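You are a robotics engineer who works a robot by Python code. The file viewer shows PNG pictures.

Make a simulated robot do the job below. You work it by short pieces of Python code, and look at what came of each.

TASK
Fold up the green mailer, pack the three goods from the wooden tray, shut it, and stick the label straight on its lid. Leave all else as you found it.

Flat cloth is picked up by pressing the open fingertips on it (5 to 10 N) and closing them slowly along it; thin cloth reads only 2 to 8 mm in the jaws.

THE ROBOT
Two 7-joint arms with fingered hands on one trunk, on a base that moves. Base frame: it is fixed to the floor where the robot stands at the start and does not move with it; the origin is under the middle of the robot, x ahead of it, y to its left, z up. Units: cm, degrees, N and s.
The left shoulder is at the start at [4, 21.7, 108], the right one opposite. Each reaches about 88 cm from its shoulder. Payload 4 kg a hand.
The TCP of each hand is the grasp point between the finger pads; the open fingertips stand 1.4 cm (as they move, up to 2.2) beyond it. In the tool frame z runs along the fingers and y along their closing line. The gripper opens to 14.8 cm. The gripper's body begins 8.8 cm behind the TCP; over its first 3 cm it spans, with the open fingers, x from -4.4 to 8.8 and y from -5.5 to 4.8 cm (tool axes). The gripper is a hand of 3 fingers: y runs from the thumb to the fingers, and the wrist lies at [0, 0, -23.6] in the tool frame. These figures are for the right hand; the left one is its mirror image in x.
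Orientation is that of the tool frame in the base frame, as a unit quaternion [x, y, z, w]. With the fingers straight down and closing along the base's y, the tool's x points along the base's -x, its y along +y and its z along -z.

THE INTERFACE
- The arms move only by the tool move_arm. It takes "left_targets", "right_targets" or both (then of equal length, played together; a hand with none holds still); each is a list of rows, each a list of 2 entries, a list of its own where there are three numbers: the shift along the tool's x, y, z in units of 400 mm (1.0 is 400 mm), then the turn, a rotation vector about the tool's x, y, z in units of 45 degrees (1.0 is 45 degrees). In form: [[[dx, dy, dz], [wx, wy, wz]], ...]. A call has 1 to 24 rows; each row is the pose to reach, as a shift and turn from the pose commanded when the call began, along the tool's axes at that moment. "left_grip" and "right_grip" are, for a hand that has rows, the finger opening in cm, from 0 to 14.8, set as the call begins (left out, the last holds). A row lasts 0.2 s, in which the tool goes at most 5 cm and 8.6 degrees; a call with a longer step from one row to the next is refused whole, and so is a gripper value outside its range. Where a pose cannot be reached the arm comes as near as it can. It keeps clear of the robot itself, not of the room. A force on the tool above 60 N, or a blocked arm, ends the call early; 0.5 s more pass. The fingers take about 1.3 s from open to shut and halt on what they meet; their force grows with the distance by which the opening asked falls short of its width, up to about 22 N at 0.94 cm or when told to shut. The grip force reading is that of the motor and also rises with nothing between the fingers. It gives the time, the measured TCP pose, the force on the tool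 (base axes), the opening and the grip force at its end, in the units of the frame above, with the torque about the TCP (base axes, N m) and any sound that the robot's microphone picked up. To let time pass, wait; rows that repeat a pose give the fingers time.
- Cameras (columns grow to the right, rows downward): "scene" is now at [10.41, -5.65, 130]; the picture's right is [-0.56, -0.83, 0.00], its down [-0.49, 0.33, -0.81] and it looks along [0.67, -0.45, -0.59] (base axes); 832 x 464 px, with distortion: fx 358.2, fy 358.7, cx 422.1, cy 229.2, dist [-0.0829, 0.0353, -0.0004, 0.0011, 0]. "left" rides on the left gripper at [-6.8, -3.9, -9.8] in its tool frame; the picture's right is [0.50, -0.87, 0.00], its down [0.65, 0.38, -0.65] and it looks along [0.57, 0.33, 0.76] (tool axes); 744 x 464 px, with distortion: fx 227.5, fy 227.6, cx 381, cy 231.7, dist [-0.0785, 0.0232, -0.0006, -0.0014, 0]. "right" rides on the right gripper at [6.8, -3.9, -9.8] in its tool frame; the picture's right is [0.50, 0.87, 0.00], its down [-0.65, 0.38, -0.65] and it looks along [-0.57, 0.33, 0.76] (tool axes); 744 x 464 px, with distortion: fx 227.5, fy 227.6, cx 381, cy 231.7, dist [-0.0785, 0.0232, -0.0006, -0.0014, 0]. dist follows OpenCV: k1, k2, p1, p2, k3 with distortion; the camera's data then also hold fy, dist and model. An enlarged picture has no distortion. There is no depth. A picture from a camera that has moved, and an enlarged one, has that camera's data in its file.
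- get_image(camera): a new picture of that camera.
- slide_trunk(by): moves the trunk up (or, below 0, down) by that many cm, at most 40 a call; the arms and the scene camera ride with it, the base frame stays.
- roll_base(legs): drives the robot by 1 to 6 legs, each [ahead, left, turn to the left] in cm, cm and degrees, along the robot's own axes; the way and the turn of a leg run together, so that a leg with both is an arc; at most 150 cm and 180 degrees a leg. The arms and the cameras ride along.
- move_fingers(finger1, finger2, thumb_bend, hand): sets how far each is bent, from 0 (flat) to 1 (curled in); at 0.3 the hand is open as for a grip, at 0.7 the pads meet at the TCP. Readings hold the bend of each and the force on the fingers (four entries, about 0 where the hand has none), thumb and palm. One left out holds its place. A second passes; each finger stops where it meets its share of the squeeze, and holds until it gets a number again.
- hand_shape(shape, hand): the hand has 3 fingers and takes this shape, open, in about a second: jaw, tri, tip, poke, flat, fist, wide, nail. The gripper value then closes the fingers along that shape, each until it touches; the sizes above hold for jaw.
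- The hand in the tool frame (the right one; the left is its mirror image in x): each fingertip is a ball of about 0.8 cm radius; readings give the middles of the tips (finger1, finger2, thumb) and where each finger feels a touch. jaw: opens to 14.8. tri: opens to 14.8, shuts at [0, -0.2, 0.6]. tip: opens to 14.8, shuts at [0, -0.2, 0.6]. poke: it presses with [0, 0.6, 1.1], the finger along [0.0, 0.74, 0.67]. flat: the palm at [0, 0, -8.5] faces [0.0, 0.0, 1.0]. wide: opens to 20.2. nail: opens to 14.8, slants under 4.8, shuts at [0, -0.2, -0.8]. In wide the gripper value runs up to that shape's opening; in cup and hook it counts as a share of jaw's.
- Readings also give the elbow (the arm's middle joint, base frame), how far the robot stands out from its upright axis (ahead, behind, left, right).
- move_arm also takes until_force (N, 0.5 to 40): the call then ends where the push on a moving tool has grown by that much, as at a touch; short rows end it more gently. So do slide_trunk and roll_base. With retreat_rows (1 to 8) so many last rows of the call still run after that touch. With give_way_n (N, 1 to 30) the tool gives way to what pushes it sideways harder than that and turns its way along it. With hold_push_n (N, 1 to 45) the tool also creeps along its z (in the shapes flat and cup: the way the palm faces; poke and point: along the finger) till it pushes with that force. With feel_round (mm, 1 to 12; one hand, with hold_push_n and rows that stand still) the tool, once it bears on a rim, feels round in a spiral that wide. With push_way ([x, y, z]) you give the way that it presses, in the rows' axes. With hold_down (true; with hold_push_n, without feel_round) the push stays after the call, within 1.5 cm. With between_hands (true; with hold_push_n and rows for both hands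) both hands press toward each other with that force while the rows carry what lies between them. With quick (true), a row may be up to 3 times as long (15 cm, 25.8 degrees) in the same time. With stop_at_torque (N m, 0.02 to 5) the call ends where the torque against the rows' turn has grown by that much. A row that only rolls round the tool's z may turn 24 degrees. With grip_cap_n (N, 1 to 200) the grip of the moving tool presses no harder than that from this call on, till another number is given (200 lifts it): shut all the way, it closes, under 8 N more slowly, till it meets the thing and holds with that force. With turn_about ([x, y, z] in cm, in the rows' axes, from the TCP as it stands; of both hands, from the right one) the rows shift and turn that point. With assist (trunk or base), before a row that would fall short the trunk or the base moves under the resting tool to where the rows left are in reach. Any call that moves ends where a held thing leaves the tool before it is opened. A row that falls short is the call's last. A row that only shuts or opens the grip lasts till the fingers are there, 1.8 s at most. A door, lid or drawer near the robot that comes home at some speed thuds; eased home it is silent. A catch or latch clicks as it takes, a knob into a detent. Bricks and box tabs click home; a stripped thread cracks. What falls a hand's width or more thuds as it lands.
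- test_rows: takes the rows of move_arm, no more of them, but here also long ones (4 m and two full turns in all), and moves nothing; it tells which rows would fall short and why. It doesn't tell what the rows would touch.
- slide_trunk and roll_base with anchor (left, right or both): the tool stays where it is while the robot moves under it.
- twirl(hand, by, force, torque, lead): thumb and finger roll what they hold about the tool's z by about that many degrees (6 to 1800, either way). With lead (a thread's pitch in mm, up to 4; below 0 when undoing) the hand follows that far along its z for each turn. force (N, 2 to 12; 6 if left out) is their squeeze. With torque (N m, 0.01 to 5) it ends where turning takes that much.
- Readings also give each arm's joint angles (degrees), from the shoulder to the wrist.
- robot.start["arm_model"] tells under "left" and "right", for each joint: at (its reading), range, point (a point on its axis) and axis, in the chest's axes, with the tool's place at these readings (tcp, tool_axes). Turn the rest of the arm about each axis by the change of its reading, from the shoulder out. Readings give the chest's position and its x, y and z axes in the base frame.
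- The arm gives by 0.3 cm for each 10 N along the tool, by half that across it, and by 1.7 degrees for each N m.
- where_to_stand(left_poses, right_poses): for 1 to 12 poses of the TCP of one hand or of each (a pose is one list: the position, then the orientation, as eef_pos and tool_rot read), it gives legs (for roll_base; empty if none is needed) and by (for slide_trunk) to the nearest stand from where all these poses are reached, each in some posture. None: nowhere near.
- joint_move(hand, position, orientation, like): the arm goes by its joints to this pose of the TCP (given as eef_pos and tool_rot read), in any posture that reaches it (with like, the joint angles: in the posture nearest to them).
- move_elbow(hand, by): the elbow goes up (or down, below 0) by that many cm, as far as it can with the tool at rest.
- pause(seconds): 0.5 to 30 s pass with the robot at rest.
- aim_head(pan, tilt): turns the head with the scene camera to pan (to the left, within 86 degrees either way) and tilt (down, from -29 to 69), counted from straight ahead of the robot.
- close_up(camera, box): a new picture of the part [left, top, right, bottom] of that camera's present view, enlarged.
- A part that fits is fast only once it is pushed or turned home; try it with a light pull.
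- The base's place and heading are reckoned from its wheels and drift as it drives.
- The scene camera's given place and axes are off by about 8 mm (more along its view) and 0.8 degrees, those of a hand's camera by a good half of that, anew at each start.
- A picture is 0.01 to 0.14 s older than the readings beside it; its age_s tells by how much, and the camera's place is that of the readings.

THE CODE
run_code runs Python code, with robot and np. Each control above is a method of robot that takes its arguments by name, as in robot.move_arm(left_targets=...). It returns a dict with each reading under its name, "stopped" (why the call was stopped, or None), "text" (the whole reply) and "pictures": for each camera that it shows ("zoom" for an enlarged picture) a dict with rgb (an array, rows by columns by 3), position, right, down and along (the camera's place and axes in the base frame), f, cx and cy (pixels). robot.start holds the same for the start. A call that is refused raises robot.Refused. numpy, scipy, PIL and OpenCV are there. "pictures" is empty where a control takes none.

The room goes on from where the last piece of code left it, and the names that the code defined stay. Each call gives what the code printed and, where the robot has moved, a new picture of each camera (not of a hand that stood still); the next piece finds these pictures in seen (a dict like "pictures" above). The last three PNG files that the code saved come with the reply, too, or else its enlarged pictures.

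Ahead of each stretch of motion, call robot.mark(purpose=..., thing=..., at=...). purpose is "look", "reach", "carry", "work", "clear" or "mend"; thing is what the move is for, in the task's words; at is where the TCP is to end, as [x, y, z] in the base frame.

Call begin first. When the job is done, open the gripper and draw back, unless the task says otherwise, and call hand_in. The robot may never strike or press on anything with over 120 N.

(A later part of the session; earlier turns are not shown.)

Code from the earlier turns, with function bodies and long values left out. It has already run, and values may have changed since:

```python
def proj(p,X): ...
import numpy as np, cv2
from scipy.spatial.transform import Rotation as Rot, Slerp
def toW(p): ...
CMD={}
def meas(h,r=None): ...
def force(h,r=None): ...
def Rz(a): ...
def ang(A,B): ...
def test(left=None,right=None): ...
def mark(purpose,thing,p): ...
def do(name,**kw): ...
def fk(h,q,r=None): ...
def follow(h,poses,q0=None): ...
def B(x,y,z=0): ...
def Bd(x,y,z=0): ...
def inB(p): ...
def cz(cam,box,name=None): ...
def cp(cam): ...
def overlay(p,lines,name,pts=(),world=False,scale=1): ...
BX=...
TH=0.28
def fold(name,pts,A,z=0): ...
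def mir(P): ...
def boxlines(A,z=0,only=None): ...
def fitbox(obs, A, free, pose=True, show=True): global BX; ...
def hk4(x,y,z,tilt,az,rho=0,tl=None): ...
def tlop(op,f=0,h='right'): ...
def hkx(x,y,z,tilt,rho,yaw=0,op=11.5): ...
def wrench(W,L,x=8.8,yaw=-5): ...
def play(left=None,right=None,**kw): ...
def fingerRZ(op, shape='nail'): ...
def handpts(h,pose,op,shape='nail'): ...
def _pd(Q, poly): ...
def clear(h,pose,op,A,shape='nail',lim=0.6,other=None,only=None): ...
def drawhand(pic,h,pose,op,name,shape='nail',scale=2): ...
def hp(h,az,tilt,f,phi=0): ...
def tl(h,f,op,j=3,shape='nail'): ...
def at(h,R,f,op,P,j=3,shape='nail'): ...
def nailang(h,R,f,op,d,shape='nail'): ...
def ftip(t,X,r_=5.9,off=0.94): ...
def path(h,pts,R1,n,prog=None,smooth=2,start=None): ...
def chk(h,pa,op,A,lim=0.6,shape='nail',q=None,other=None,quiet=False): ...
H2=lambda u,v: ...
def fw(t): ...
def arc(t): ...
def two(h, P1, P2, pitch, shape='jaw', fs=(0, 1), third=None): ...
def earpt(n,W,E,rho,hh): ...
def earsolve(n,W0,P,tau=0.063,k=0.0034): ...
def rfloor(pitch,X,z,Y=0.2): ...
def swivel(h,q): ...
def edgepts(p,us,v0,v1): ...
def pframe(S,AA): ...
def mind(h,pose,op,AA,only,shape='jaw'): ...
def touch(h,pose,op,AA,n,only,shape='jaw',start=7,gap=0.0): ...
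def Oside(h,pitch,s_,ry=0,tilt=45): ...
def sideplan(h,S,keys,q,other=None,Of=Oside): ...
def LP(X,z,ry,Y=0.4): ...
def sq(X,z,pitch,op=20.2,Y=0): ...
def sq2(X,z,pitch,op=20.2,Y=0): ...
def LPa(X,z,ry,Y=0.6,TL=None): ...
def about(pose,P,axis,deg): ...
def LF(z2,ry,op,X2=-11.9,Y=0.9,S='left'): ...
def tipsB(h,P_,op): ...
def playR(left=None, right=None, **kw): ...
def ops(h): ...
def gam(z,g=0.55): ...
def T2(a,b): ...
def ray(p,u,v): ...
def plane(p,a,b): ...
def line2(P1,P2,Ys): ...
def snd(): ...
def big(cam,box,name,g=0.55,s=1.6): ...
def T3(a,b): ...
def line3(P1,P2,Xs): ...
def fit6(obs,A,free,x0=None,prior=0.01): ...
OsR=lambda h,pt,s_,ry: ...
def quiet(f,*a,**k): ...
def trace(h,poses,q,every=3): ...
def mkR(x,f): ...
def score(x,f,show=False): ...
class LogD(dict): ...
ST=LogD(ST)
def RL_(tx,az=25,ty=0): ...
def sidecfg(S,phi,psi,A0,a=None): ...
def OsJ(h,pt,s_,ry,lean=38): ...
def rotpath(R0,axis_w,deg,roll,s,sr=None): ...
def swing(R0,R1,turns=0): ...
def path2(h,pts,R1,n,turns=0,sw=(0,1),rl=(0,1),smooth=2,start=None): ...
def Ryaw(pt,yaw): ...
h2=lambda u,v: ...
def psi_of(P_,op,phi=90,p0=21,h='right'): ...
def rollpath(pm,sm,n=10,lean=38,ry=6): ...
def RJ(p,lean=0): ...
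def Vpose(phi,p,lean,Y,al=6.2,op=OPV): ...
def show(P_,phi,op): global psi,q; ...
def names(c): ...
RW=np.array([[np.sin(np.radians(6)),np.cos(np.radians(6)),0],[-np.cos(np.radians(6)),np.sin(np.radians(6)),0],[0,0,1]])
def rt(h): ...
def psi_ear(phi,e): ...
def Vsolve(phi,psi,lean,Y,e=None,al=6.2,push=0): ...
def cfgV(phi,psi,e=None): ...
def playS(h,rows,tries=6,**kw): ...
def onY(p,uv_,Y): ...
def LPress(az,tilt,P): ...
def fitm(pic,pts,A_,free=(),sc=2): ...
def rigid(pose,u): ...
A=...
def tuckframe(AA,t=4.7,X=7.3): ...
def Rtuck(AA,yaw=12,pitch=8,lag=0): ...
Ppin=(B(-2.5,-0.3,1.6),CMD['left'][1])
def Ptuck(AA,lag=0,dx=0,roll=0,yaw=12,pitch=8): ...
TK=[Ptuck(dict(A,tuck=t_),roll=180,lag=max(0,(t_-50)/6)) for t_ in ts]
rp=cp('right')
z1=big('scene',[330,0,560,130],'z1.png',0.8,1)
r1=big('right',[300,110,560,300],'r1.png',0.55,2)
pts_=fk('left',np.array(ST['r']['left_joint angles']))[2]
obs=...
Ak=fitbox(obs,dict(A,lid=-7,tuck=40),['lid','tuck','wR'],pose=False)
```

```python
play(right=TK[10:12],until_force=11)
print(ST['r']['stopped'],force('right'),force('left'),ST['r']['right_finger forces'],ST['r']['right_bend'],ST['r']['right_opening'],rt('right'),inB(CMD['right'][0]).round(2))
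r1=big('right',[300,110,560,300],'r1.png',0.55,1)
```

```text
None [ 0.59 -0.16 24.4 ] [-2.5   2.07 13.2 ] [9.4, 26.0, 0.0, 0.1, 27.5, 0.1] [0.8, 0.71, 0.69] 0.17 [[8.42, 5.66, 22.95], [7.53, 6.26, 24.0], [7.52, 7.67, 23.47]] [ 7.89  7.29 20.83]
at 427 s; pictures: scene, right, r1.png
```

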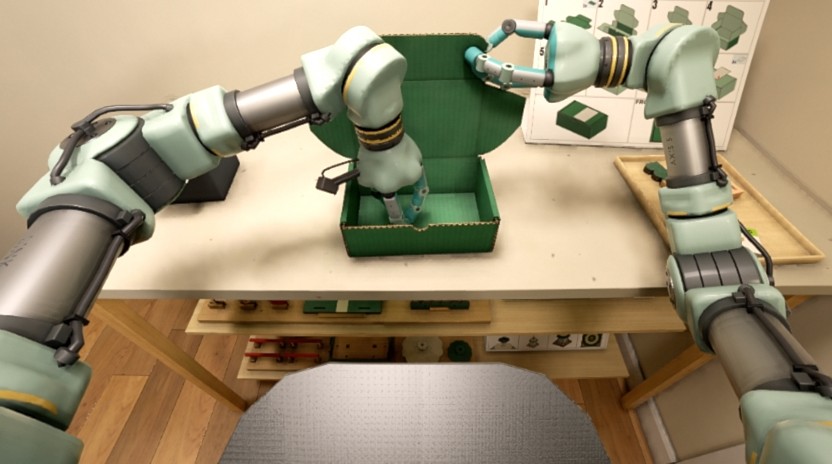

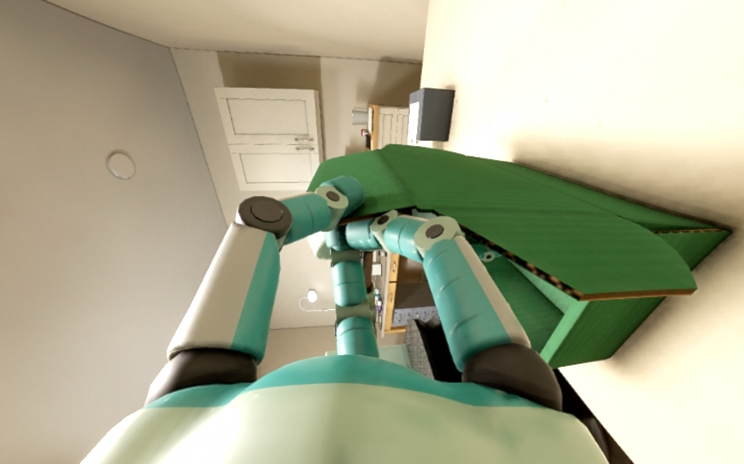

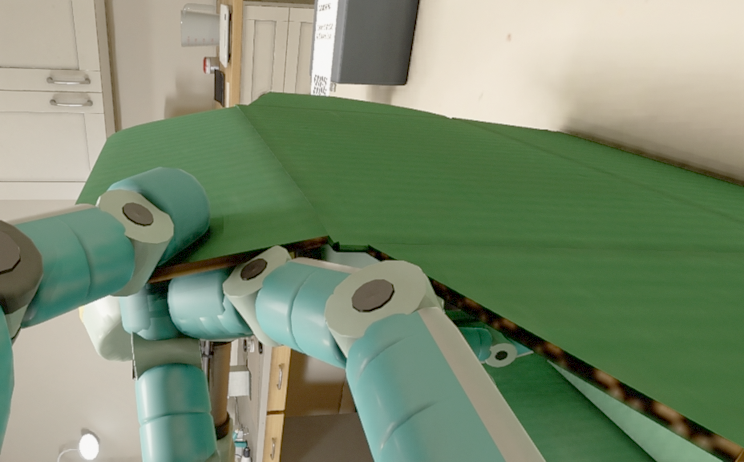

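```python
def Rv(roll,yaw,pitch):
    a_=np.radians(roll);y=-np.array([0,np.cos(a_),np.sin(a_)]);z=np.array([-1.,0,0]);R_=np.stack([np.cross(y,z),y,z],1)
    return Rz(BX['a'])@Rot.from_rotvec([0,0,np.radians(-yaw)]).as_matrix()@Rot.from_rotvec([0,np.radians(-pitch),0]).as_matrix()@R_
print([round(ang(Rv(r_,12,8),CMD['right'][1]),1) for r_ in (55,60,65,70)])
def TV(tau,op=6.4,yaw=24,pitch=8,lid=-10,t=5.2,X=6.6,gap=0):
    AA=dict(A,lid=lid,tuck=tau);o,d,n=tuckframe(AA,t,X)
    for r_ in np.arange(150,0,-0.5):
        P_=at('right',Rv(r_,yaw,pitch),2,op,o+n*(0.95+gap),shape='jaw');T=tipsB('right',P_,op)
        F_=fold('lid',[(0,20,0),(0,21,0),(0,20,1)],AA)
        if (T[0]-F_[0])@(F_[2]-F_[0])>0.78+gap: return P_,r_,6+(T[0]-F_[0])@(F_[1]-F_[0]),AA,T
qq=np.array(ST['r']['right_joint angles'])
for tau,op in [(4,6.4),(20,6.4),(35,6.4),(50,6.4),(65,6.4),(80,6.4),(95,6.4),(110,6.4),(65,4.5),(80,4.5),(95,4.5),(110,4.5)]:
    P_,r_,s_,AA,T=TV(tau,op);qq,e=follow('right',[P_],qq)
    print(tau,op,r_,round(s_,1),T.round(1).tolist(),qq.round().astype(int).tolist(),round(e,1),{k:v[:2] for k,v in clear('right',P_,op,AA,'jaw',0.8,other=('left',Ppin,0,'jaw')).items()})
```

```text
[np.float64(8.7), np.float64(3.7), np.float64(1.3), np.float64(6.3)]
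4 6.4 32.5 11.6 [[6.1, 9.6, 18.6], [3.8, 6.5, 24.4], [6.6, 12.9, 24.7]] [56, 26, -21, 97, 111, -75, -126] 0.0 {'f1>lid': (0.0, 'tip'), 'f3>tuck': (0.01, 'tip')}
20 6.4 46.0 11.4 [[6.8, 9.5, 18.4], [4.1, 5.2, 23.1], [6.6, 11.4, 25.0]] [55, 26, -19, 99, 111, -77, -138] 0.0 {'f1>lid': (0.0, 'dist'), 'f3>tuck': (0.01, 'tip'), 'f1>wR': (0.26, 'mid')}
35 6.4 58.0 11.1 [[7.4, 9.4, 18.1], [4.5, 4.3, 21.8], [6.6, 10.0, 25.0]] [53, 25, -17, 101, 111, -78, -149] 0.0 {'f1>lid': (-0.1, 'dist'), 'f3>tuck': (0.01, 'tip'), 'f1>wR': (-0.01, 'dist')}
50 6.4 69.5 10.8 [[7.9, 9.4, 17.8], [5.0, 3.6, 20.2], [6.6, 8.7, 24.6]] [51, 25, -15, 103, 111, -80, -160] 0.0 {'f1>lid': (-0.27, 'dist'), 'f3>tuck': (0.01, 'tip'), 'f1>wR': (-0.3, 'dist')}
65 6.4 79.0 10.4 [[8.4, 9.2, 17.4], [5.4, 3.1, 18.7], [6.6, 7.5, 23.9]] [49, 25, -13, 104, 111, -81, -170] 0.0 {'f1>lid': (-0.27, 'dist'), 'f3>tuck': (0.01, 'tip'), 'f1>wR': (-0.39, 'dist')}
80 6.4 86.5 9.7 [[8.6, 9.1, 16.7], [5.8, 2.8, 17.1], [6.6, 6.6, 22.8]] [45, 12, 2, 105, 111, -103, -171] 0.0 {'f1>lid': (-0.27, 'dist'), 'f3>tuck': (0.01, 'tip'), 'f1>wR': (-0.47, 'dist')}
95 6.4 90.0 8.6 [[8.8, 8.8, 15.7], [6.0, 2.4, 15.7], [6.6, 5.9, 21.6]] [44, 4, 11, 106, 113, -117, -171] 0.0 {'f1>lid': (-0.2, 'dist'), 'f3>tuck': (0.01, 'tip'), 'f1>wR': (-0.47, 'dist')}
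110 6.4 89.5 7.2 [[8.8, 8.4, 14.3], [5.9, 2.1, 14.4], [6.6, 5.6, 20.3]] [43, 2, 13, 107, 113, -119, -171] 0.0 {'f1>lid': (-0.21, 'dist'), 'f3>tuck': (0.01, 'tip'), 'f1>wR': (-0.48, 'dist')}
65 4.5 91.5 12.5 [[8.3, 9.8, 19.4], [6.2, 5.0, 19.3], [6.6, 7.5, 23.9]] [50, 2, 11, 102, 112, -120, -170] 0.0 {'f1>lid': (-0.44, 'dist'), 'f1>tuck': (-0.01, 'dist'), 'f3>tuck': (0.01, 'tip'), 'f1>wR': (-0.63, 'mid')}
80 4.5 104.0 12.2 [[8.6, 9.7, 19.1], [6.7, 5.0, 17.8], [6.6, 6.6, 22.8]] [53, -10, 27, 103, 120, -148, -171] 0.0 {'f1>lid': (-0.43, 'dist'), 'f1>tuck': (0.07, 'dist'), 'f3>tuck': (0.01, 'tip'), 'f1>wR': (-0.68, 'dist')}
95 4.5 111.5 11.4 [[8.7, 9.5, 18.4], [6.9, 4.9, 16.5], [6.6, 5.9, 21.6]] [54, -14, 32, 103, 128, -161, -171] 0.0 {'f1>lid': (-0.37, 'dist'), 'f1>tuck': (0.57, 'dist'), 'f3>tuck': (0.01, 'tip'), 'f1>wR': (-0.73, 'mid')}
110 4.5 110.0 9.9 [[8.7, 9.1, 16.9], [6.9, 4.5, 15.1], [6.6, 5.6, 20.3]] [52, -14, 32, 104, 128, -161, -171] 0.0 {'f1>lid': (-0.38, 'dist'), 'f3>tuck': (0.01, 'tip'), 'f1>wR': (-0.79, 'mid')}
at 427 s; pictures: none, as the robot has not moved
```

```python
Pv,_,_,AA,T=TV(4,gap=0.1)
print(inB(Pv[0]).round(1))
Pa=path('right',[CMD['right'][0]+Bd(0,0.3,1.9),Pv[0]],Pv[1],6,prog=(0.15,1),smooth=1)
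mark('mend','tuck flap of the mailer lid',Pv[0])
playS('right',Pa,rg=6.4)
print(ST['r']['stopped'],force('right'),force('left'),ST['r']['right_finger forces'],ST['r']['right_bend'],ST['r']['right_opening'],rt('right'),T.round(1).tolist())
rp=cp('right');overlay(rp,boxlines(AA),'o1.png',scale=2)
```

```text
[ 6.   9.4 22.7]
None [ 0.34 -0.64 -0.4 ] [-0.47 -0.65 11.9 ] [0.0, 0.0, 0.0, 0.0, 3.6, 0.0] [0.71, 0.73, 0.61] 2.56 [[6.17, 9.28, 21.73], [6.03, 9.15, 22.93], [6.34, 11.21, 23.77]] [[6.0, 9.5, 18.7], [3.8, 6.6, 24.6], [6.6, 12.9, 24.6]]
at 430 s; pictures: scene, right, o1.png
```

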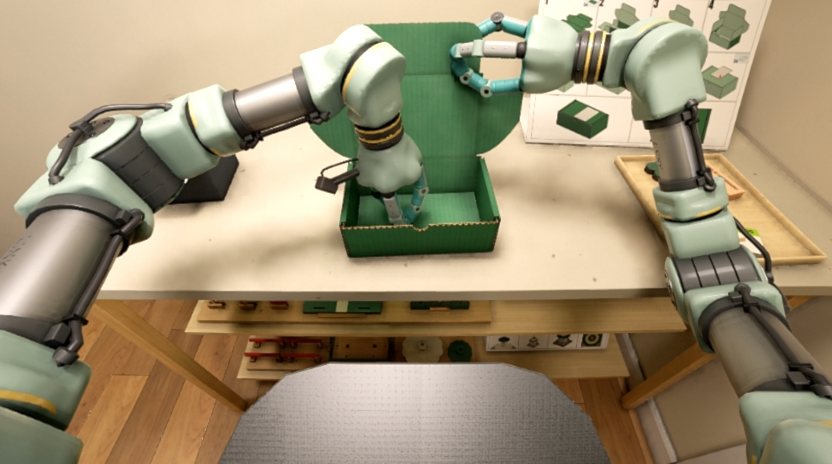

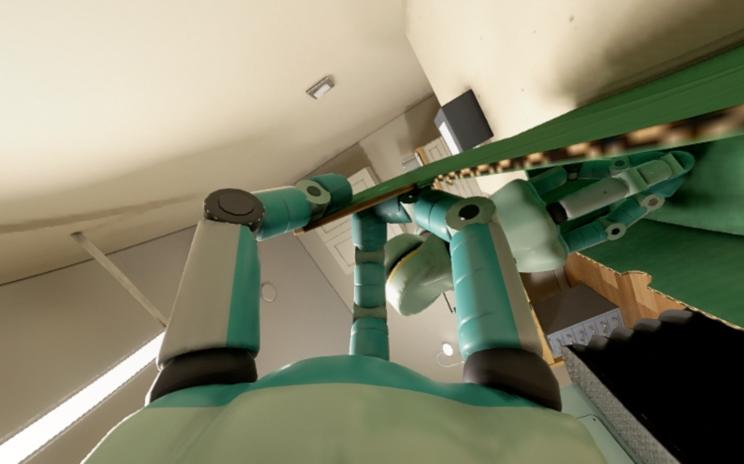

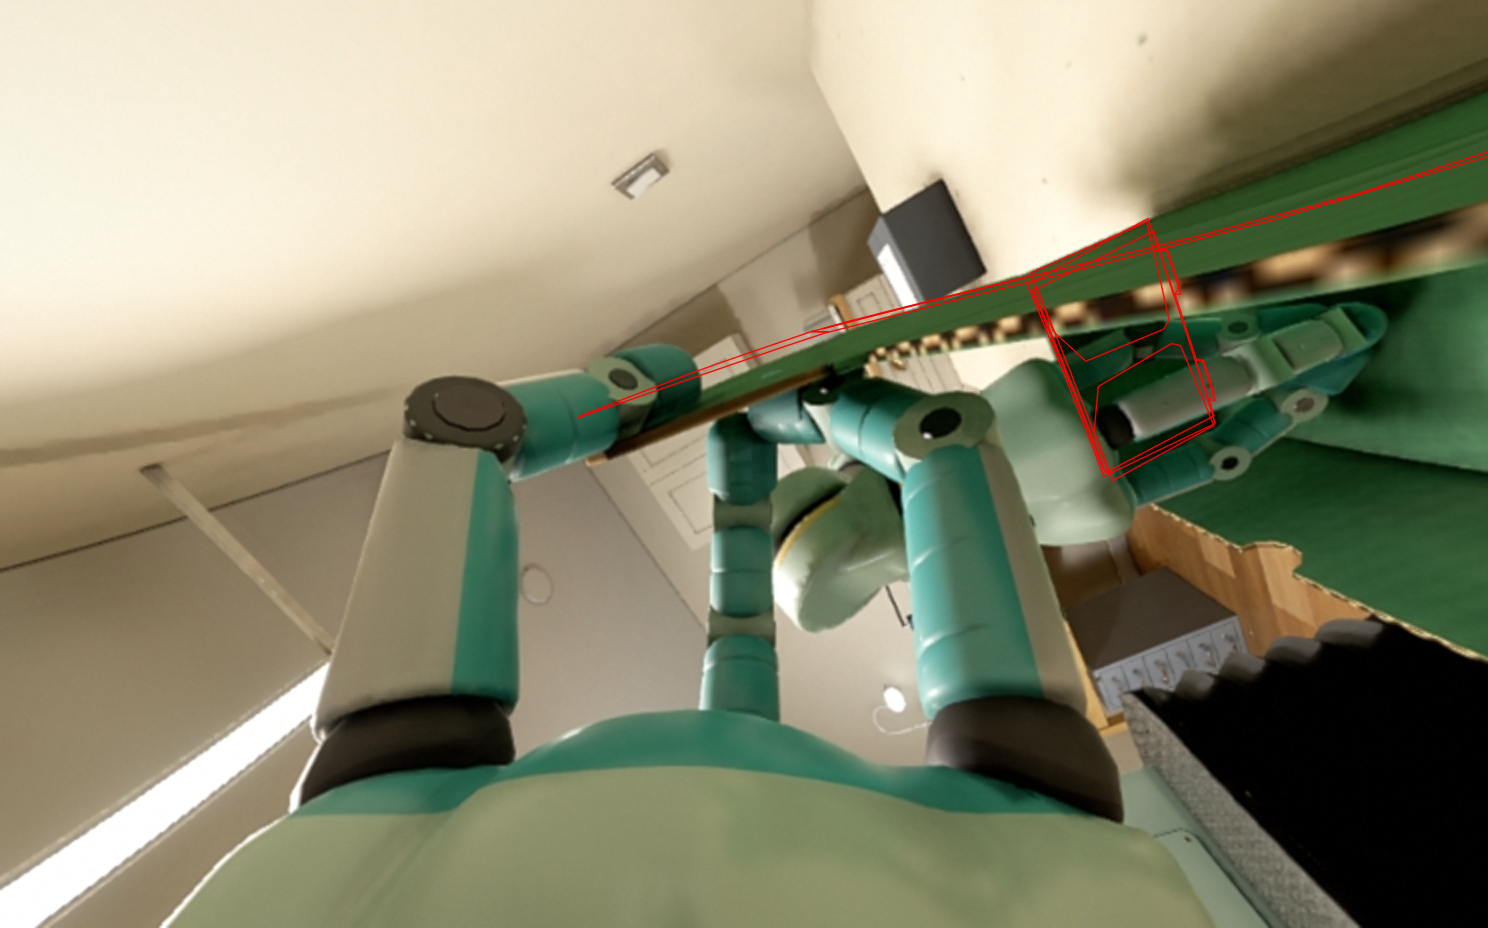

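```python
do('pause',seconds=1.0)
print(force('right'),ST['r']['right_finger forces'],ST['r']['right_bend'],ST['r']['right_opening'],ST['r']['right_gripper_force'],rt('right'),ST['r'].get('right_touch'))
r1=big('right',[290,150,460,270],'r1.png',0.55,1)
z1=big('scene',[430,10,530,100],'z1.png',0.7,1)
```

```text
[ 1.   -0.01  0.2 ] [1.5, 0.0, 0.0, 0.1, 1.3, 0.1] [0.68, 0.7, 0.6] 2.43 1.0 [[5.85, 9.3, 21.45], [5.22, 8.75, 23.15], [6.4, 11.5, 23.89]] [[1.31, 0.29, 1.18], None, [-0.4, -3.13, -1.81]]
at 431 s; pictures: scene, r1.png, z1.png
```

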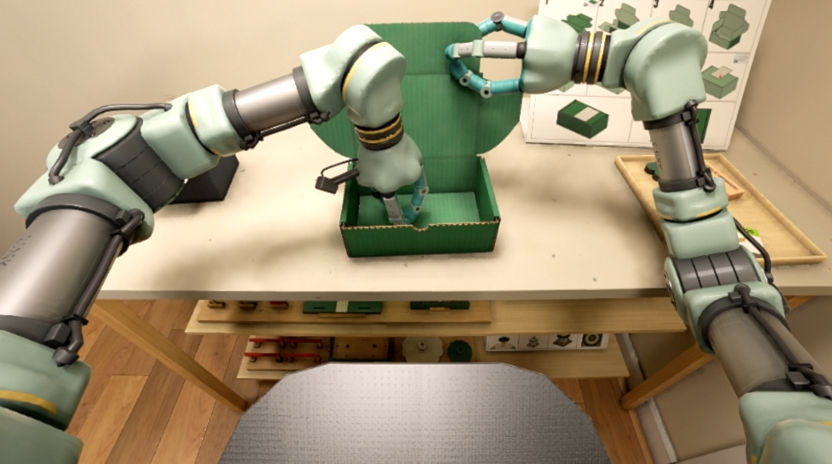

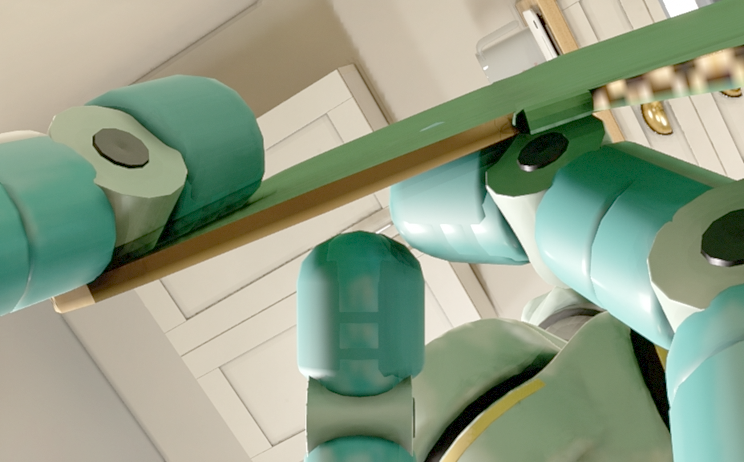

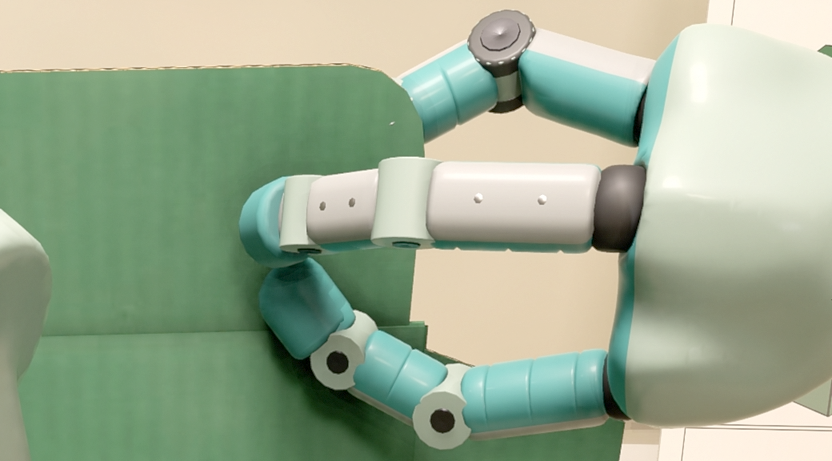

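```python
do('move_fingers',hand='right',finger1=0.527,finger2=0.527,thumb_bend=0.527)
print(force('right'),ST['r']['right_finger forces'],ST['r']['right_bend'],ST['r']['right_opening'],ST['r']['right_gripper_force'],rt('right'),ST['r'].get('right_touch'))
z1=big('scene',[430,10,530,100],'z1.png',0.7,1)
```

```text
[ 0.22 -1.73  1.4 ] [2.5, 0.0, 0.1, 0.0, 1.5, 0.0] [0.49, 0.53, 0.52] 6.19 1.5 [[6.18, 9.38, 18.07], [3.92, 6.51, 24.65], [6.83, 13.13, 24.78]] [[4.21, 2.05, 1.53], None, [-0.37, -4.19, -1.5]]
at 432 s; pictures: scene, right, z1.png
```

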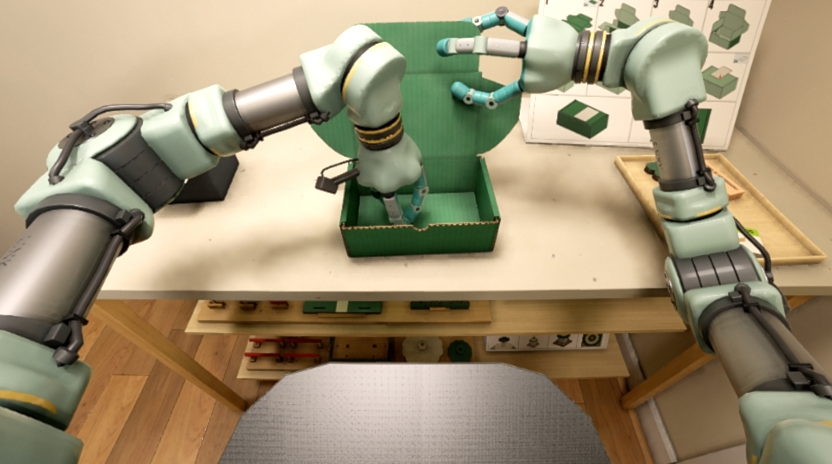

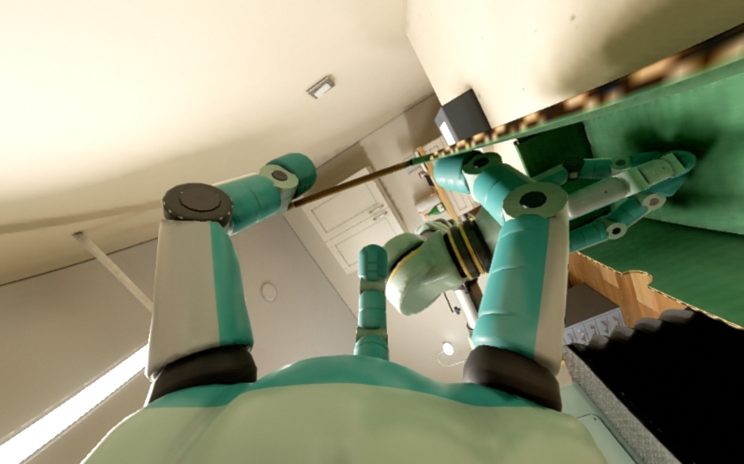

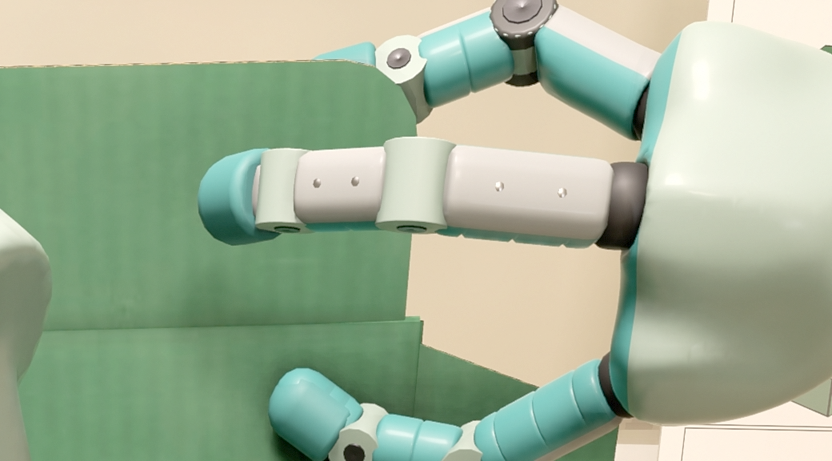

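```python
TVs=[]
for tau in (12,22,33,44,55,66,77,88,99,108):
    P_,r_,s_,AA,T=TV(tau,t=4.8,yaw=22)
    if r_>80:
        o,d,n=tuckframe(AA,4.8,6.6);P_=at('right',Rv(80,22,8),2,6.4,o+n*0.95,shape='jaw')
    TVs.append(P_);print(tau,r_,tipsB('right',P_,6.4).round(1).tolist())
print(test(right=TVs)[:100])
mark('work','tuck flap of the mailer lid',TVs[-1][0])
playS('right',TVs[:4])
print(ST['r']['stopped'],force('right'),force('left'),ST['r']['right_finger forces'],ST['r']['right_bend'],rt('right'))
z1=big('scene',[400,0,560,130],'z1.png',0.7,1)
```

```text
12 38.5 [[6.5, 9.4, 18.1], [4.2, 5.7, 23.5], [6.6, 12.1, 24.5]]
22 46.0 [[6.8, 9.4, 18.0], [4.4, 5.0, 22.7], [6.6, 11.3, 24.6]]
33 54.5 [[7.2, 9.4, 17.8], [4.6, 4.4, 21.8], [6.6, 10.3, 24.6]]
44 62.0 [[7.6, 9.3, 17.6], [4.9, 3.8, 20.8], [6.6, 9.4, 24.4]]
55 69.0 [[7.9, 9.2, 17.3], [5.1, 3.3, 19.7], [6.6, 8.6, 24.1]]
66 75.0 [[8.1, 9.1, 16.9], [5.4, 3.0, 18.7], [6.6, 7.8, 23.5]]
77 80.0 [[8.3, 9.0, 16.4], [5.6, 2.7, 17.6], [6.6, 7.1, 22.9]]
88 83.5 [[8.3, 8.4, 15.7], [5.6, 2.2, 16.8], [6.6, 6.6, 22.1]]
99 85.0 [[8.3, 8.1, 14.8], [5.6, 1.8, 16.0], [6.6, 6.2, 21.2]]
108 84.5 [[8.3, 7.9, 14.0], [5.6, 1.6, 15.2], [6.6, 6.0, 20.5]]
every row is in reach
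right fingertips at the last pose, as now bent (base frame): [[73.2, -62.4, 99
None [-2.57 -4.36  2.4 ] [ 1.66  1.43 12.3 ] [9.1, 0.0, 0.0, 0.0, 4.3, 0.0] [0.52, 0.52, 0.53] [[7.4, 9.06, 17.43], [4.62, 3.59, 21.05], [6.41, 9.16, 24.36]]
at 434 s; pictures: scene, right, z1.png
```

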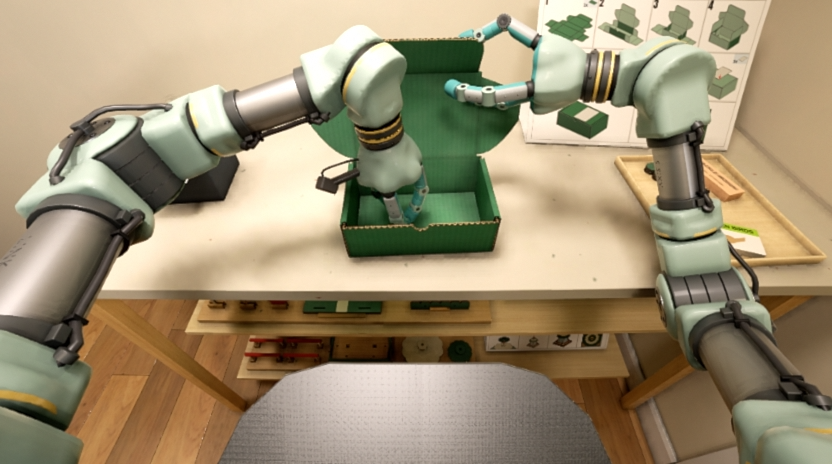

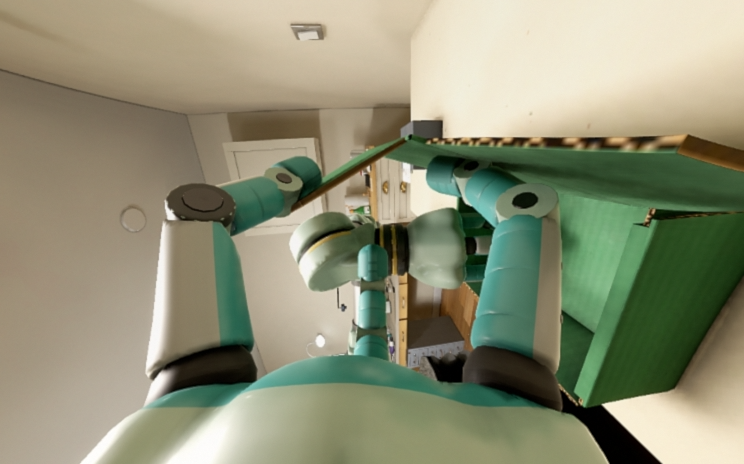

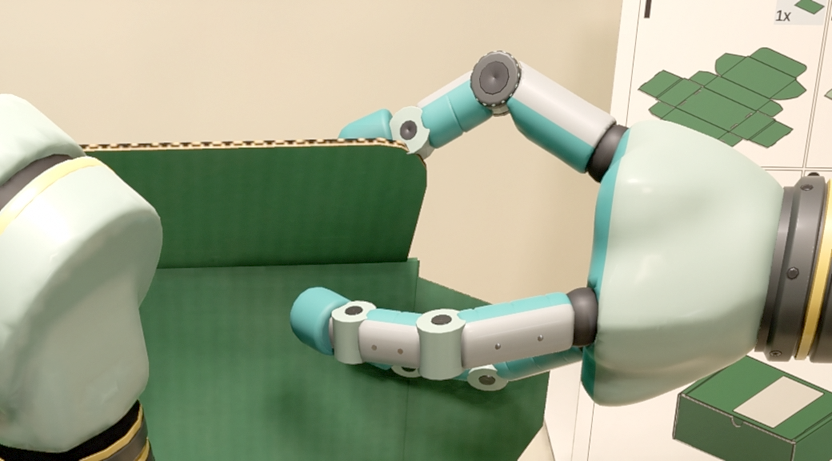

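```python
playS('right',[(P_[0]+Bd(0,-0.3,0),P_[1]) for P_ in TVs[4:]])
print(ST['r']['stopped'],force('right'),force('left'),ST['r']['right_finger forces'],ST['r']['right_bend'],rt('right'),ST['r']['right_joint angles'])
z1=big('scene',[400,0,560,130],'z1.png',0.7,1)
```

```text
!! ['stopped in row 6 (right hand): the held thing left the tool; the commanded pose is now the measured one']
None [-1.67 -0.63  4.6 ] [ 1.49 -0.16 13.1 ] [0.0, 0.0, 0.0, 0.0, 2.7, 0.0] [0.52, 0.52, 0.45] [[8.55, 7.71, 13.94], [5.67, 1.39, 15.17], [6.75, 6.07, 21.75]] [42.5, 23.1, -9.5, 107.4, 112.0, -84.4, -172.4]
at 437 s; pictures: scene, right, z1.png
```

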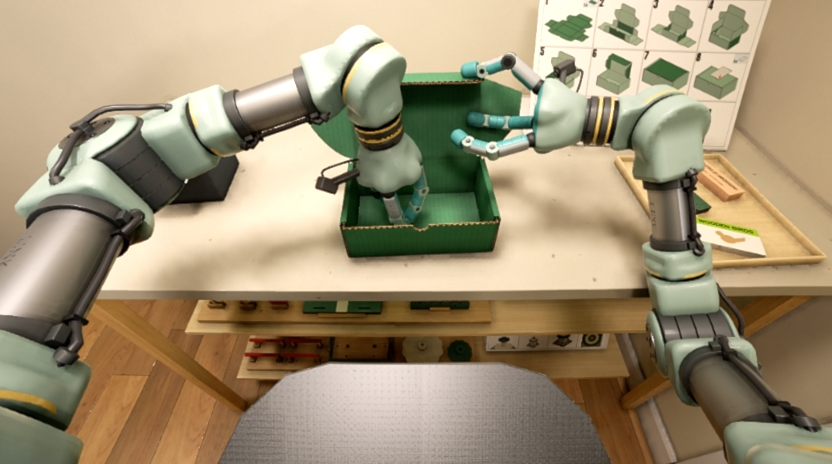

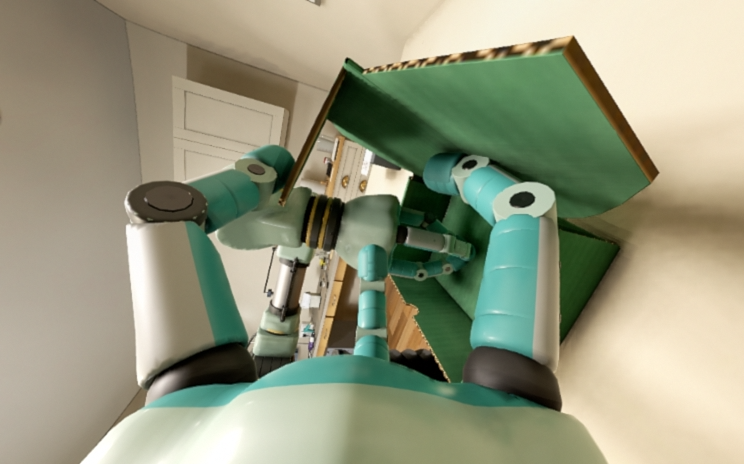

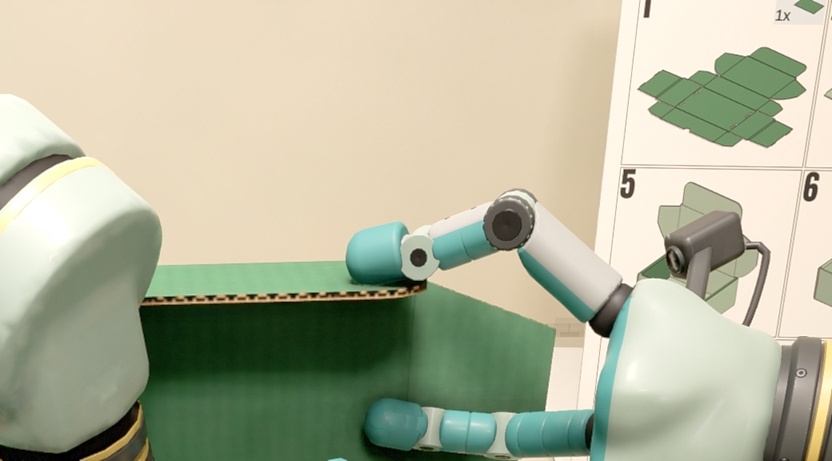

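```python
p0_,R_=CMD['right']
playS('right',[(p0_+Bd(-0.2,0.05,-0.8),R_),(p0_+Bd(-0.4,0.15,-1.7),R_),(p0_+Bd(-0.5,0.2,-2.2),R_)])
print(ST['r']['stopped'],force('right'),force('left'),ST['r']['right_finger forces'],ST['r']['right_bend'],rt('right'),ST['r']['right_joint angles'])
z1=big('scene',[400,0,560,130],'z1.png',0.7,1)
```

```text
>> 438.8 ['the right forearm leant on something, up to 32 N', 'stops so far: 1']
!! ['stopped in row 3 (right hand): the arm was blocked; the commanded pose is now the measured one']
stopped in row 3 (right hand): the arm was blocked; the commanded pose is now the measured one [-0.09 -0.9   2.3 ] [-0.75 -0.42  5.1 ] [1.2, 0.0, 0.1, 0.0, 2.5, 0.0] [0.52, 0.52, 0.46] [[8.62, 7.53, 13.38], [5.76, 1.27, 14.54], [7.06, 5.57, 20.55]] [41.2, 19.7, -5.8, 106.9, 111.6, -89.1, -172.5]
at 439 s; pictures: scene, right, z1.png
```

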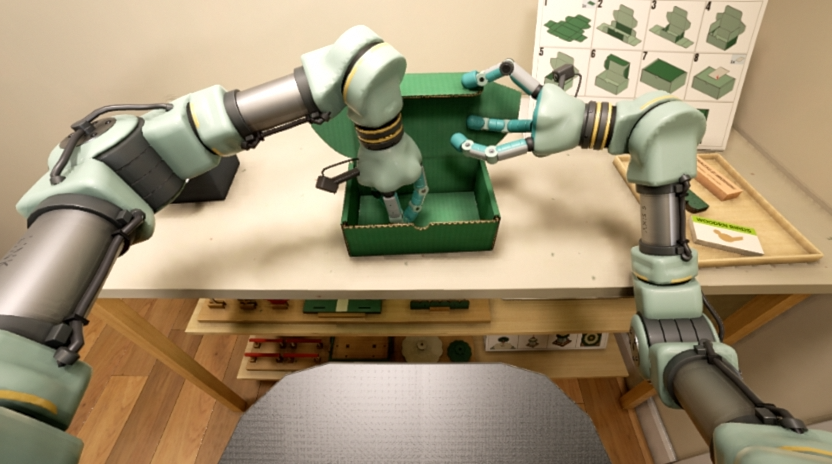

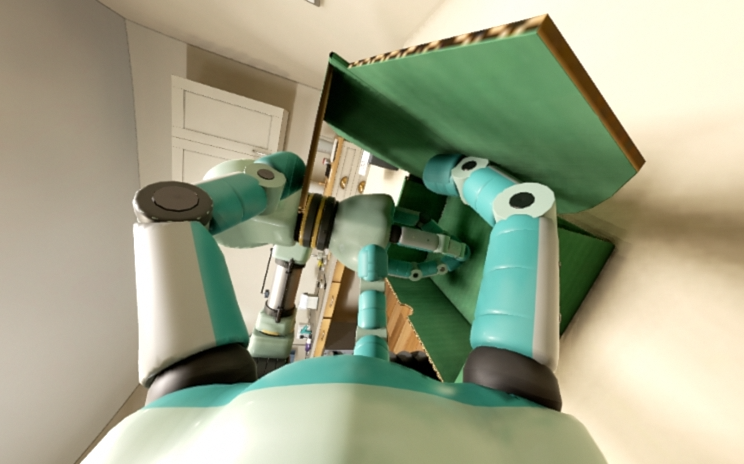

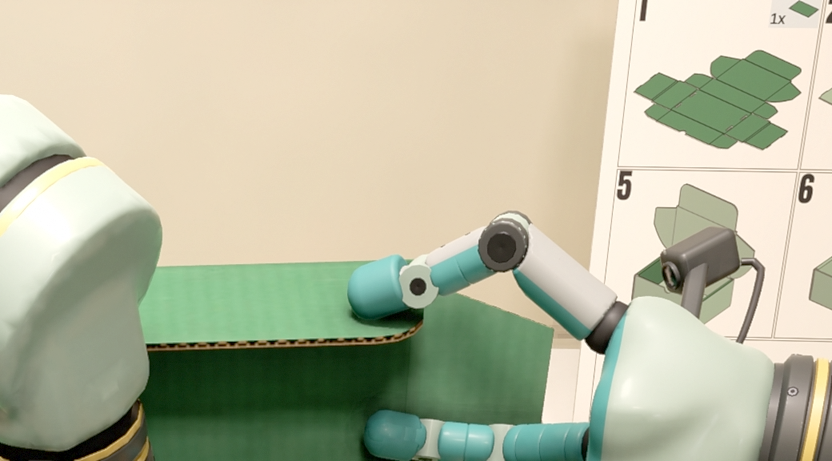

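```python
def armclear(h,q):
    Pj=fk(h,q)[2];best=99
    for a_,b_ in ((1,3),(3,5)):
        for u in np.linspace(0,1,15):
            p=Pj[a_]+(Pj[b_]-Pj[a_])*u
            best=min(best,np.hypot(max(28.2-p[1],0),max(p[2]-84.95,0)) if p[2]>81 else 28.2-p[1])
    return round(best,1)
qn=np.array(ST['r']['right_joint angles']);print(armclear('right',qn),[p.round(1).tolist() for p in fk('right',qn)[2]],toW(ST['r']['right_elbow']))
def wingframe(S,AA,w=5.3,s=6.6):
    sx=1 if S=='R' else -1
    F_=fold('w'+S,[(sx*(9.72+w),14.1+s,-TH/2),(sx*(10.72+w),14.1+s,-TH/2),(sx*(9.72+w),14.1+s,-1-TH/2)],AA);return F_[0],F_[1]-F_[0],F_[2]-F_[0]
A.update(lid=-13,tuck=55)
def Wpush(h,om,R_,lid=-6,gap=0):
    S='R' if h=='right' else 'L';AA=dict(A,lid=lid,**{'w'+S:om});o,d,n=wingframe(S,AA)
    P_=(B(*(o+n*1.0))-R_[:,2]*0.6,R_)
    P_,t,dd=touch(h,P_,0,AA,n,['w'+S],start=3,gap=gap);return P_,AA,dd
for roll in (0,30,60):
    R_=Rv(roll,0,30);qq=qn.copy();print('roll',roll)
    Pw0,AA,_=Wpush('right',0,R_,lid=-15,gap=0.8)
    Pa=path('right',[B(10,4.5,19.5),B(20,5,19),B(22.5,10.5,16),Pw0[0]],R_,12,prog=(0.05,0.7))
    for P_ in Pa: qq,e=follow('right',[P_],qq)
    print(' ',inB(Pw0[0]).round(1),qq.round(),armclear('right',qq))
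    for om in (0,30,60,90,110,130):
        P_,AA,dd=Wpush('right',om,R_);qq,e=follow('right',[P_],qq)
        print(' ',om,inB(P_[0]).round(1),dd[1:],qq.round().astype(int).tolist(),round(e,1),armclear('right',qq),{k:v[:2] for k,v in clear('right',P_,0,AA,'jaw',1.5,other=('left',Ppin,0,'jaw')).items() if 'wR' not in k})
```

```text
5.9 [[14.4, -5.4, 107.7], [21.4, -5.4, 107.7], [25.1, 1.4, 100.0], [33.5, 19.6, 83.8], [32.7, 27.0, 89.6], [29.2, 37.5, 104.9], [24.1, 39.4, 104.1]] [33.86 19.84 83.9 ]
roll 0
  [15.5 13.5 12.3] [  79.   23.  -40.   36.  149. -122. -124.] 18.7
  0 [15.5 12.1 13.3] ('f2>wR', (0.0, 'mid', 'out')) [77, 27, -40, 45, 150, -120, -120] 0.0 17.6 {}
  30 [16.   8.1 14.1] ('f2>wR', (0.01, 'mid', 'out')) [72, 34, -39, 63, 151, -114, -113] 0.0 15.6 {}
  60 [14.2  5.  14.8] ('f2>wR', (-0.0, 'dist', 'out')) [69, 37, -38, 76, 149, -109, -109] 0.0 14.7 {}
  90 [11.5  3.5 15.1] ('f2>wR', (0.0, 'tip', 'out')) [67, 36, -38, 83, 146, -104, -105] 0.0 14.0 {}
  110 [ 9.6  3.4 15.1] ('f3>wR', (0.0, 'tip', 'out')) [67, 34, -38, 84, 143, -102, -104] 0.0 13.6 {}
  130 [ 8.   3.8 15. ] ('f3>wR', (0.0, 'dist', 'out')) [67, 32, -39, 84, 141, -101, -104] 0.0 13.3 {'f3>lid': (1.04, 'mid')}
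roll 30
  [15.5 13.5 12.3] [  78.   22.  -34.   36.  145. -125. -152.] 18.2
  0 [15.5 12.6 13.2] ('f2>wR', (-0.04, 'mid', 'out')) [77, 24, -34, 42, 147, -124, -148] 0.0 17.6 {}
  30 [16.1  8.2 14.1] ('f2>wR', (0.02, 'dist', 'out')) [70, 32, -34, 63, 149, -119, -140] 0.0 14.8 {}
  60 [14.2  5.  14.8] ('f2>wR', (-0.0, 'dist', 'out')) [67, 34, -33, 76, 148, -113, -135] 0.0 13.5 {}
  90 [11.4  3.5 15.1] ('f2>wR', (0.0, 'tip', 'out')) [65, 33, -32, 83, 144, -109, -131] 0.0 12.7 {}
  110 [ 9.7  3.4 15.1] ('f3>wR', (0.0, 'tip', 'out')) [65, 32, -33, 84, 142, -107, -130] 0.0 12.3 {}
  130 [ 8.   3.8 15. ] ('f3>wR', (-0.0, 'dist', 'out')) [65, 30, -33, 84, 140, -106, -130] 0.0 12.0 {'f3>lid': (1.31, 'mid')}
roll 60
  [15.5 13.5 12.3] [  75.   16.   -8.   36.  132. -141. -171.] 16.9
  0 [15.5 12.3 13.3] ('f2>wR', (0.02, 'mid', 'out')) [73, 17, -10, 44, 137, -141, -165] 0.0 15.6 {}
  30 [15.9  7.9 14.2] ('f2>wR', (0.02, 'dist', 'out')) [66, 23, -14, 64, 146, -138, -154] 0.0 11.8 {}
  60 [14.   4.9 14.8] ('f2>wR', (-0.0, 'tip', 'out')) [62, 25, -14, 76, 146, -134, -149] 0.0 10.0 {}
  90 [11.5  3.5 15.1] ('f3>wR', (0.0, 'tip', 'out')) [60, 23, -14, 83, 144, -131, -146] 0.0 9.0 {}
  110 [ 9.7  3.4 15.1] ('f3>wR', (0.0, 'tip', 'out')) [60, 21, -14, 84, 142, -130, -145] 0.0 8.5 {}
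  130 [ 7.9  3.9 15. ] ('f3>wR', (-0.0, 'tip', 'out')) [60, 19, -14, 84, 139, -129, -145] 0.0 8.3 {}
at 439 s; pictures: none, as the robot has not moved
```

```python
RwR=Rv(-20,0,30)
def wingframe(S,AA,w=5.2,s=6.3):
    sx=1 if S=='R' else -1
    F_=fold('w'+S,[(sx*(9.72+w),14.1+s,-TH/2),(sx*(10.72+w),14.1+s,-TH/2),(sx*(9.72+w),14.1+s,-1-TH/2)],AA);return F_[0],F_[1]-F_[0],F_[2]-F_[0]
Pw0,AA,_=Wpush('right',0,RwR,lid=-15,gap=0.8)
p0_,R_=CMD['right']
Pa1=path('right',[p0_+Bd(2.5,-0.6,2.0),p0_+Bd(8,-2,3.5),B(19.5,3,20.5)],Rv(55,14,15),6,smooth=1)
Pa2=path('right',[B(23,7,18),B(22,13,14.5),Pw0[0]],RwR,9,prog=(0,0.8),start=Pa1[-1],smooth=1)
def chk2(h,pa,op,AA,lim,q,other=None):
    q=np.array(q,float);w=0;ac=99
    for i,P_ in enumerate(pa):
        q,e=follow(h,[P_],q);w=max(w,e);ac=min(ac,armclear(h,q));o_=op[i] if isinstance(op,list) and len(op)==len(pa) else op
        c=clear(h,P_,o_,AA[i] if isinstance(AA,list) else AA,'jaw',lim,other=None if other is None else (other[0],other[1][i] if isinstance(other[1],list) else other[1])+tuple(other[2:]))
        if c or e>0.1: print(' ',h[0],i,inB(P_[0]).round(1),round(e,1),{k:v[:2] for k,v in c.items()})
    print(h,'q',q.round(),'worst',round(w,1),'arm clear',ac,armclear(h,q));return q
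oth=('left',Ppin,0,'jaw')
qq=chk2('right',Pa1,7,A,0.8,qn,oth);qq=chk2('right',Pa2,[6,4,2]+[0]*6,dict(A,lid=-15),1.2,qq,oth)
oms=[0,10,22,36,50,65,80,95,110,122,130]
WR=[Wpush('right',om,RwR,lid=-3 if om>5 else -10) for om in oms]
for om,(P_,AA,dd) in zip(oms,WR):
    qq,e=follow('right',[P_],qq);print(om,inB(P_[0]).round(1),dd[1:],armclear('right',qq),{k:v[:2] for k,v in clear('right',P_,0,AA,'jaw',1.3,other=oth).items() if 'wR' not in k or k[0]!='f'})
print(test(right=Pa1[1::2]+Pa2[::2]+[w[0] for w in WR[::2]])[:200])
```

```text
right q [  54.   40.  -12.   90.  143. -101. -153.] worst 0.0 arm clear 6.4 12.3
  r 7 [16.7 13.3 12.5] 0.0 {'f2>wR': (1.07, 'mid')}
  r 8 [15.4 13.4 12. ] 0.0 {'f2>wR': (0.74, 'mid')}
right q [  80.   25.  -45.   37.  152. -119. -106.] worst 0.0 arm clear 12.9 18.8
0 [15.4 11.7 12.9] ('f2>wR', (-0.0, 'mid', 'out')) 17.6 {}
10 [15.7  9.4 13.6] ('f2>wR', (0.0, 'mid', 'out')) 16.7 {}
22 [15.7  8.  13.8] ('f2>wR', (-0.0, 'mid', 'out')) 16.2 {}
36 [15.4  6.6 14. ] ('f2>wR', (-0.0, 'dist', 'out')) 15.9 {}
50 [14.7  5.3 14.2] ('f2>wR', (-0.0, 'dist', 'out')) 15.6 {}
65 [13.7  4.3 14.4] ('f2>wR', (0.0, 'tip', 'out')) 15.3 {}
80 [12.5  3.5 14.5] ('f2>wR', (0.0, 'tip', 'out')) 15.1 {}
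95 [11.1  3.1 14.5] ('f2>wR', (-0.0, 'tip', 'out')) 14.8 {}
110 [ 9.6  3.1 14.5] ('f2>wR', (0.0, 'tip', 'out')) 14.5 {}
122 [ 8.5  3.3 14.5] ('f3>wR', (0.0, 'tip', 'out')) 14.3 {}
130 [ 7.9  3.5 14.5] ('f3>wR', (0.0, 'tip', 'out')) 14.2 {'f3>lid': (1.09, 'mid')}
every row is in reach
right fingertips at the last pose, as now bent (base frame): [[65.5, -63.7, 97.2], [67.5, -60.1, 102.9], [72.9, -62.5, 98.2]]
at 439 s; pictures: scene
```

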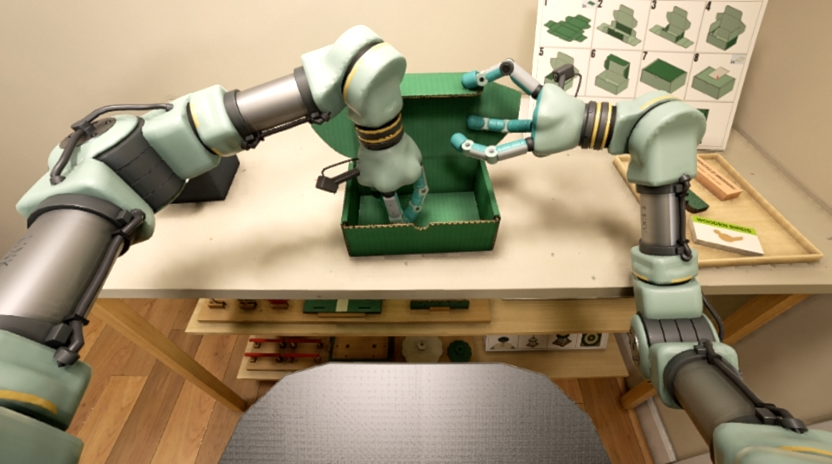

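```python
mark('clear','tuck flap of the mailer lid',Pa1[-1][0])
playS('right',Pa1)
qn=np.array(ST['r']['right_joint angles']);print(ST['r']['stopped'],qn,armclear('right',qn),force('left'),force('right'))
qq=chk2('right',Pa2+[w[0] for w in WR],0,dict(A,lid=-15),-5,qn)
m1=cz('scene',[230,0,720,320],'m1.png');overlay(m1,boxlines(A),'o1.png',scale=2)
```

```text
>> 439.8 ['the right forearm leant on something, up to 21 N', 'stops so far: 1']
!! ['stopped in row 3 (right hand): the held thing left the tool; the commanded pose is now the measured one']
   >> 442.0 ['stops so far: 1']
None [  53.8   40.7  -12.7   93.   142.1  -98.6 -152.5] 12.2 [ 0.86 -0.39 -0.6 ] [-0.81 -0.02  0.4 ]
right q [ 69.  36. -45.  87. 142. -94. -87.] worst 0.0 arm clear 12.7 14.2
at 442 s; pictures: scene, right, m1.png, o1.png
```

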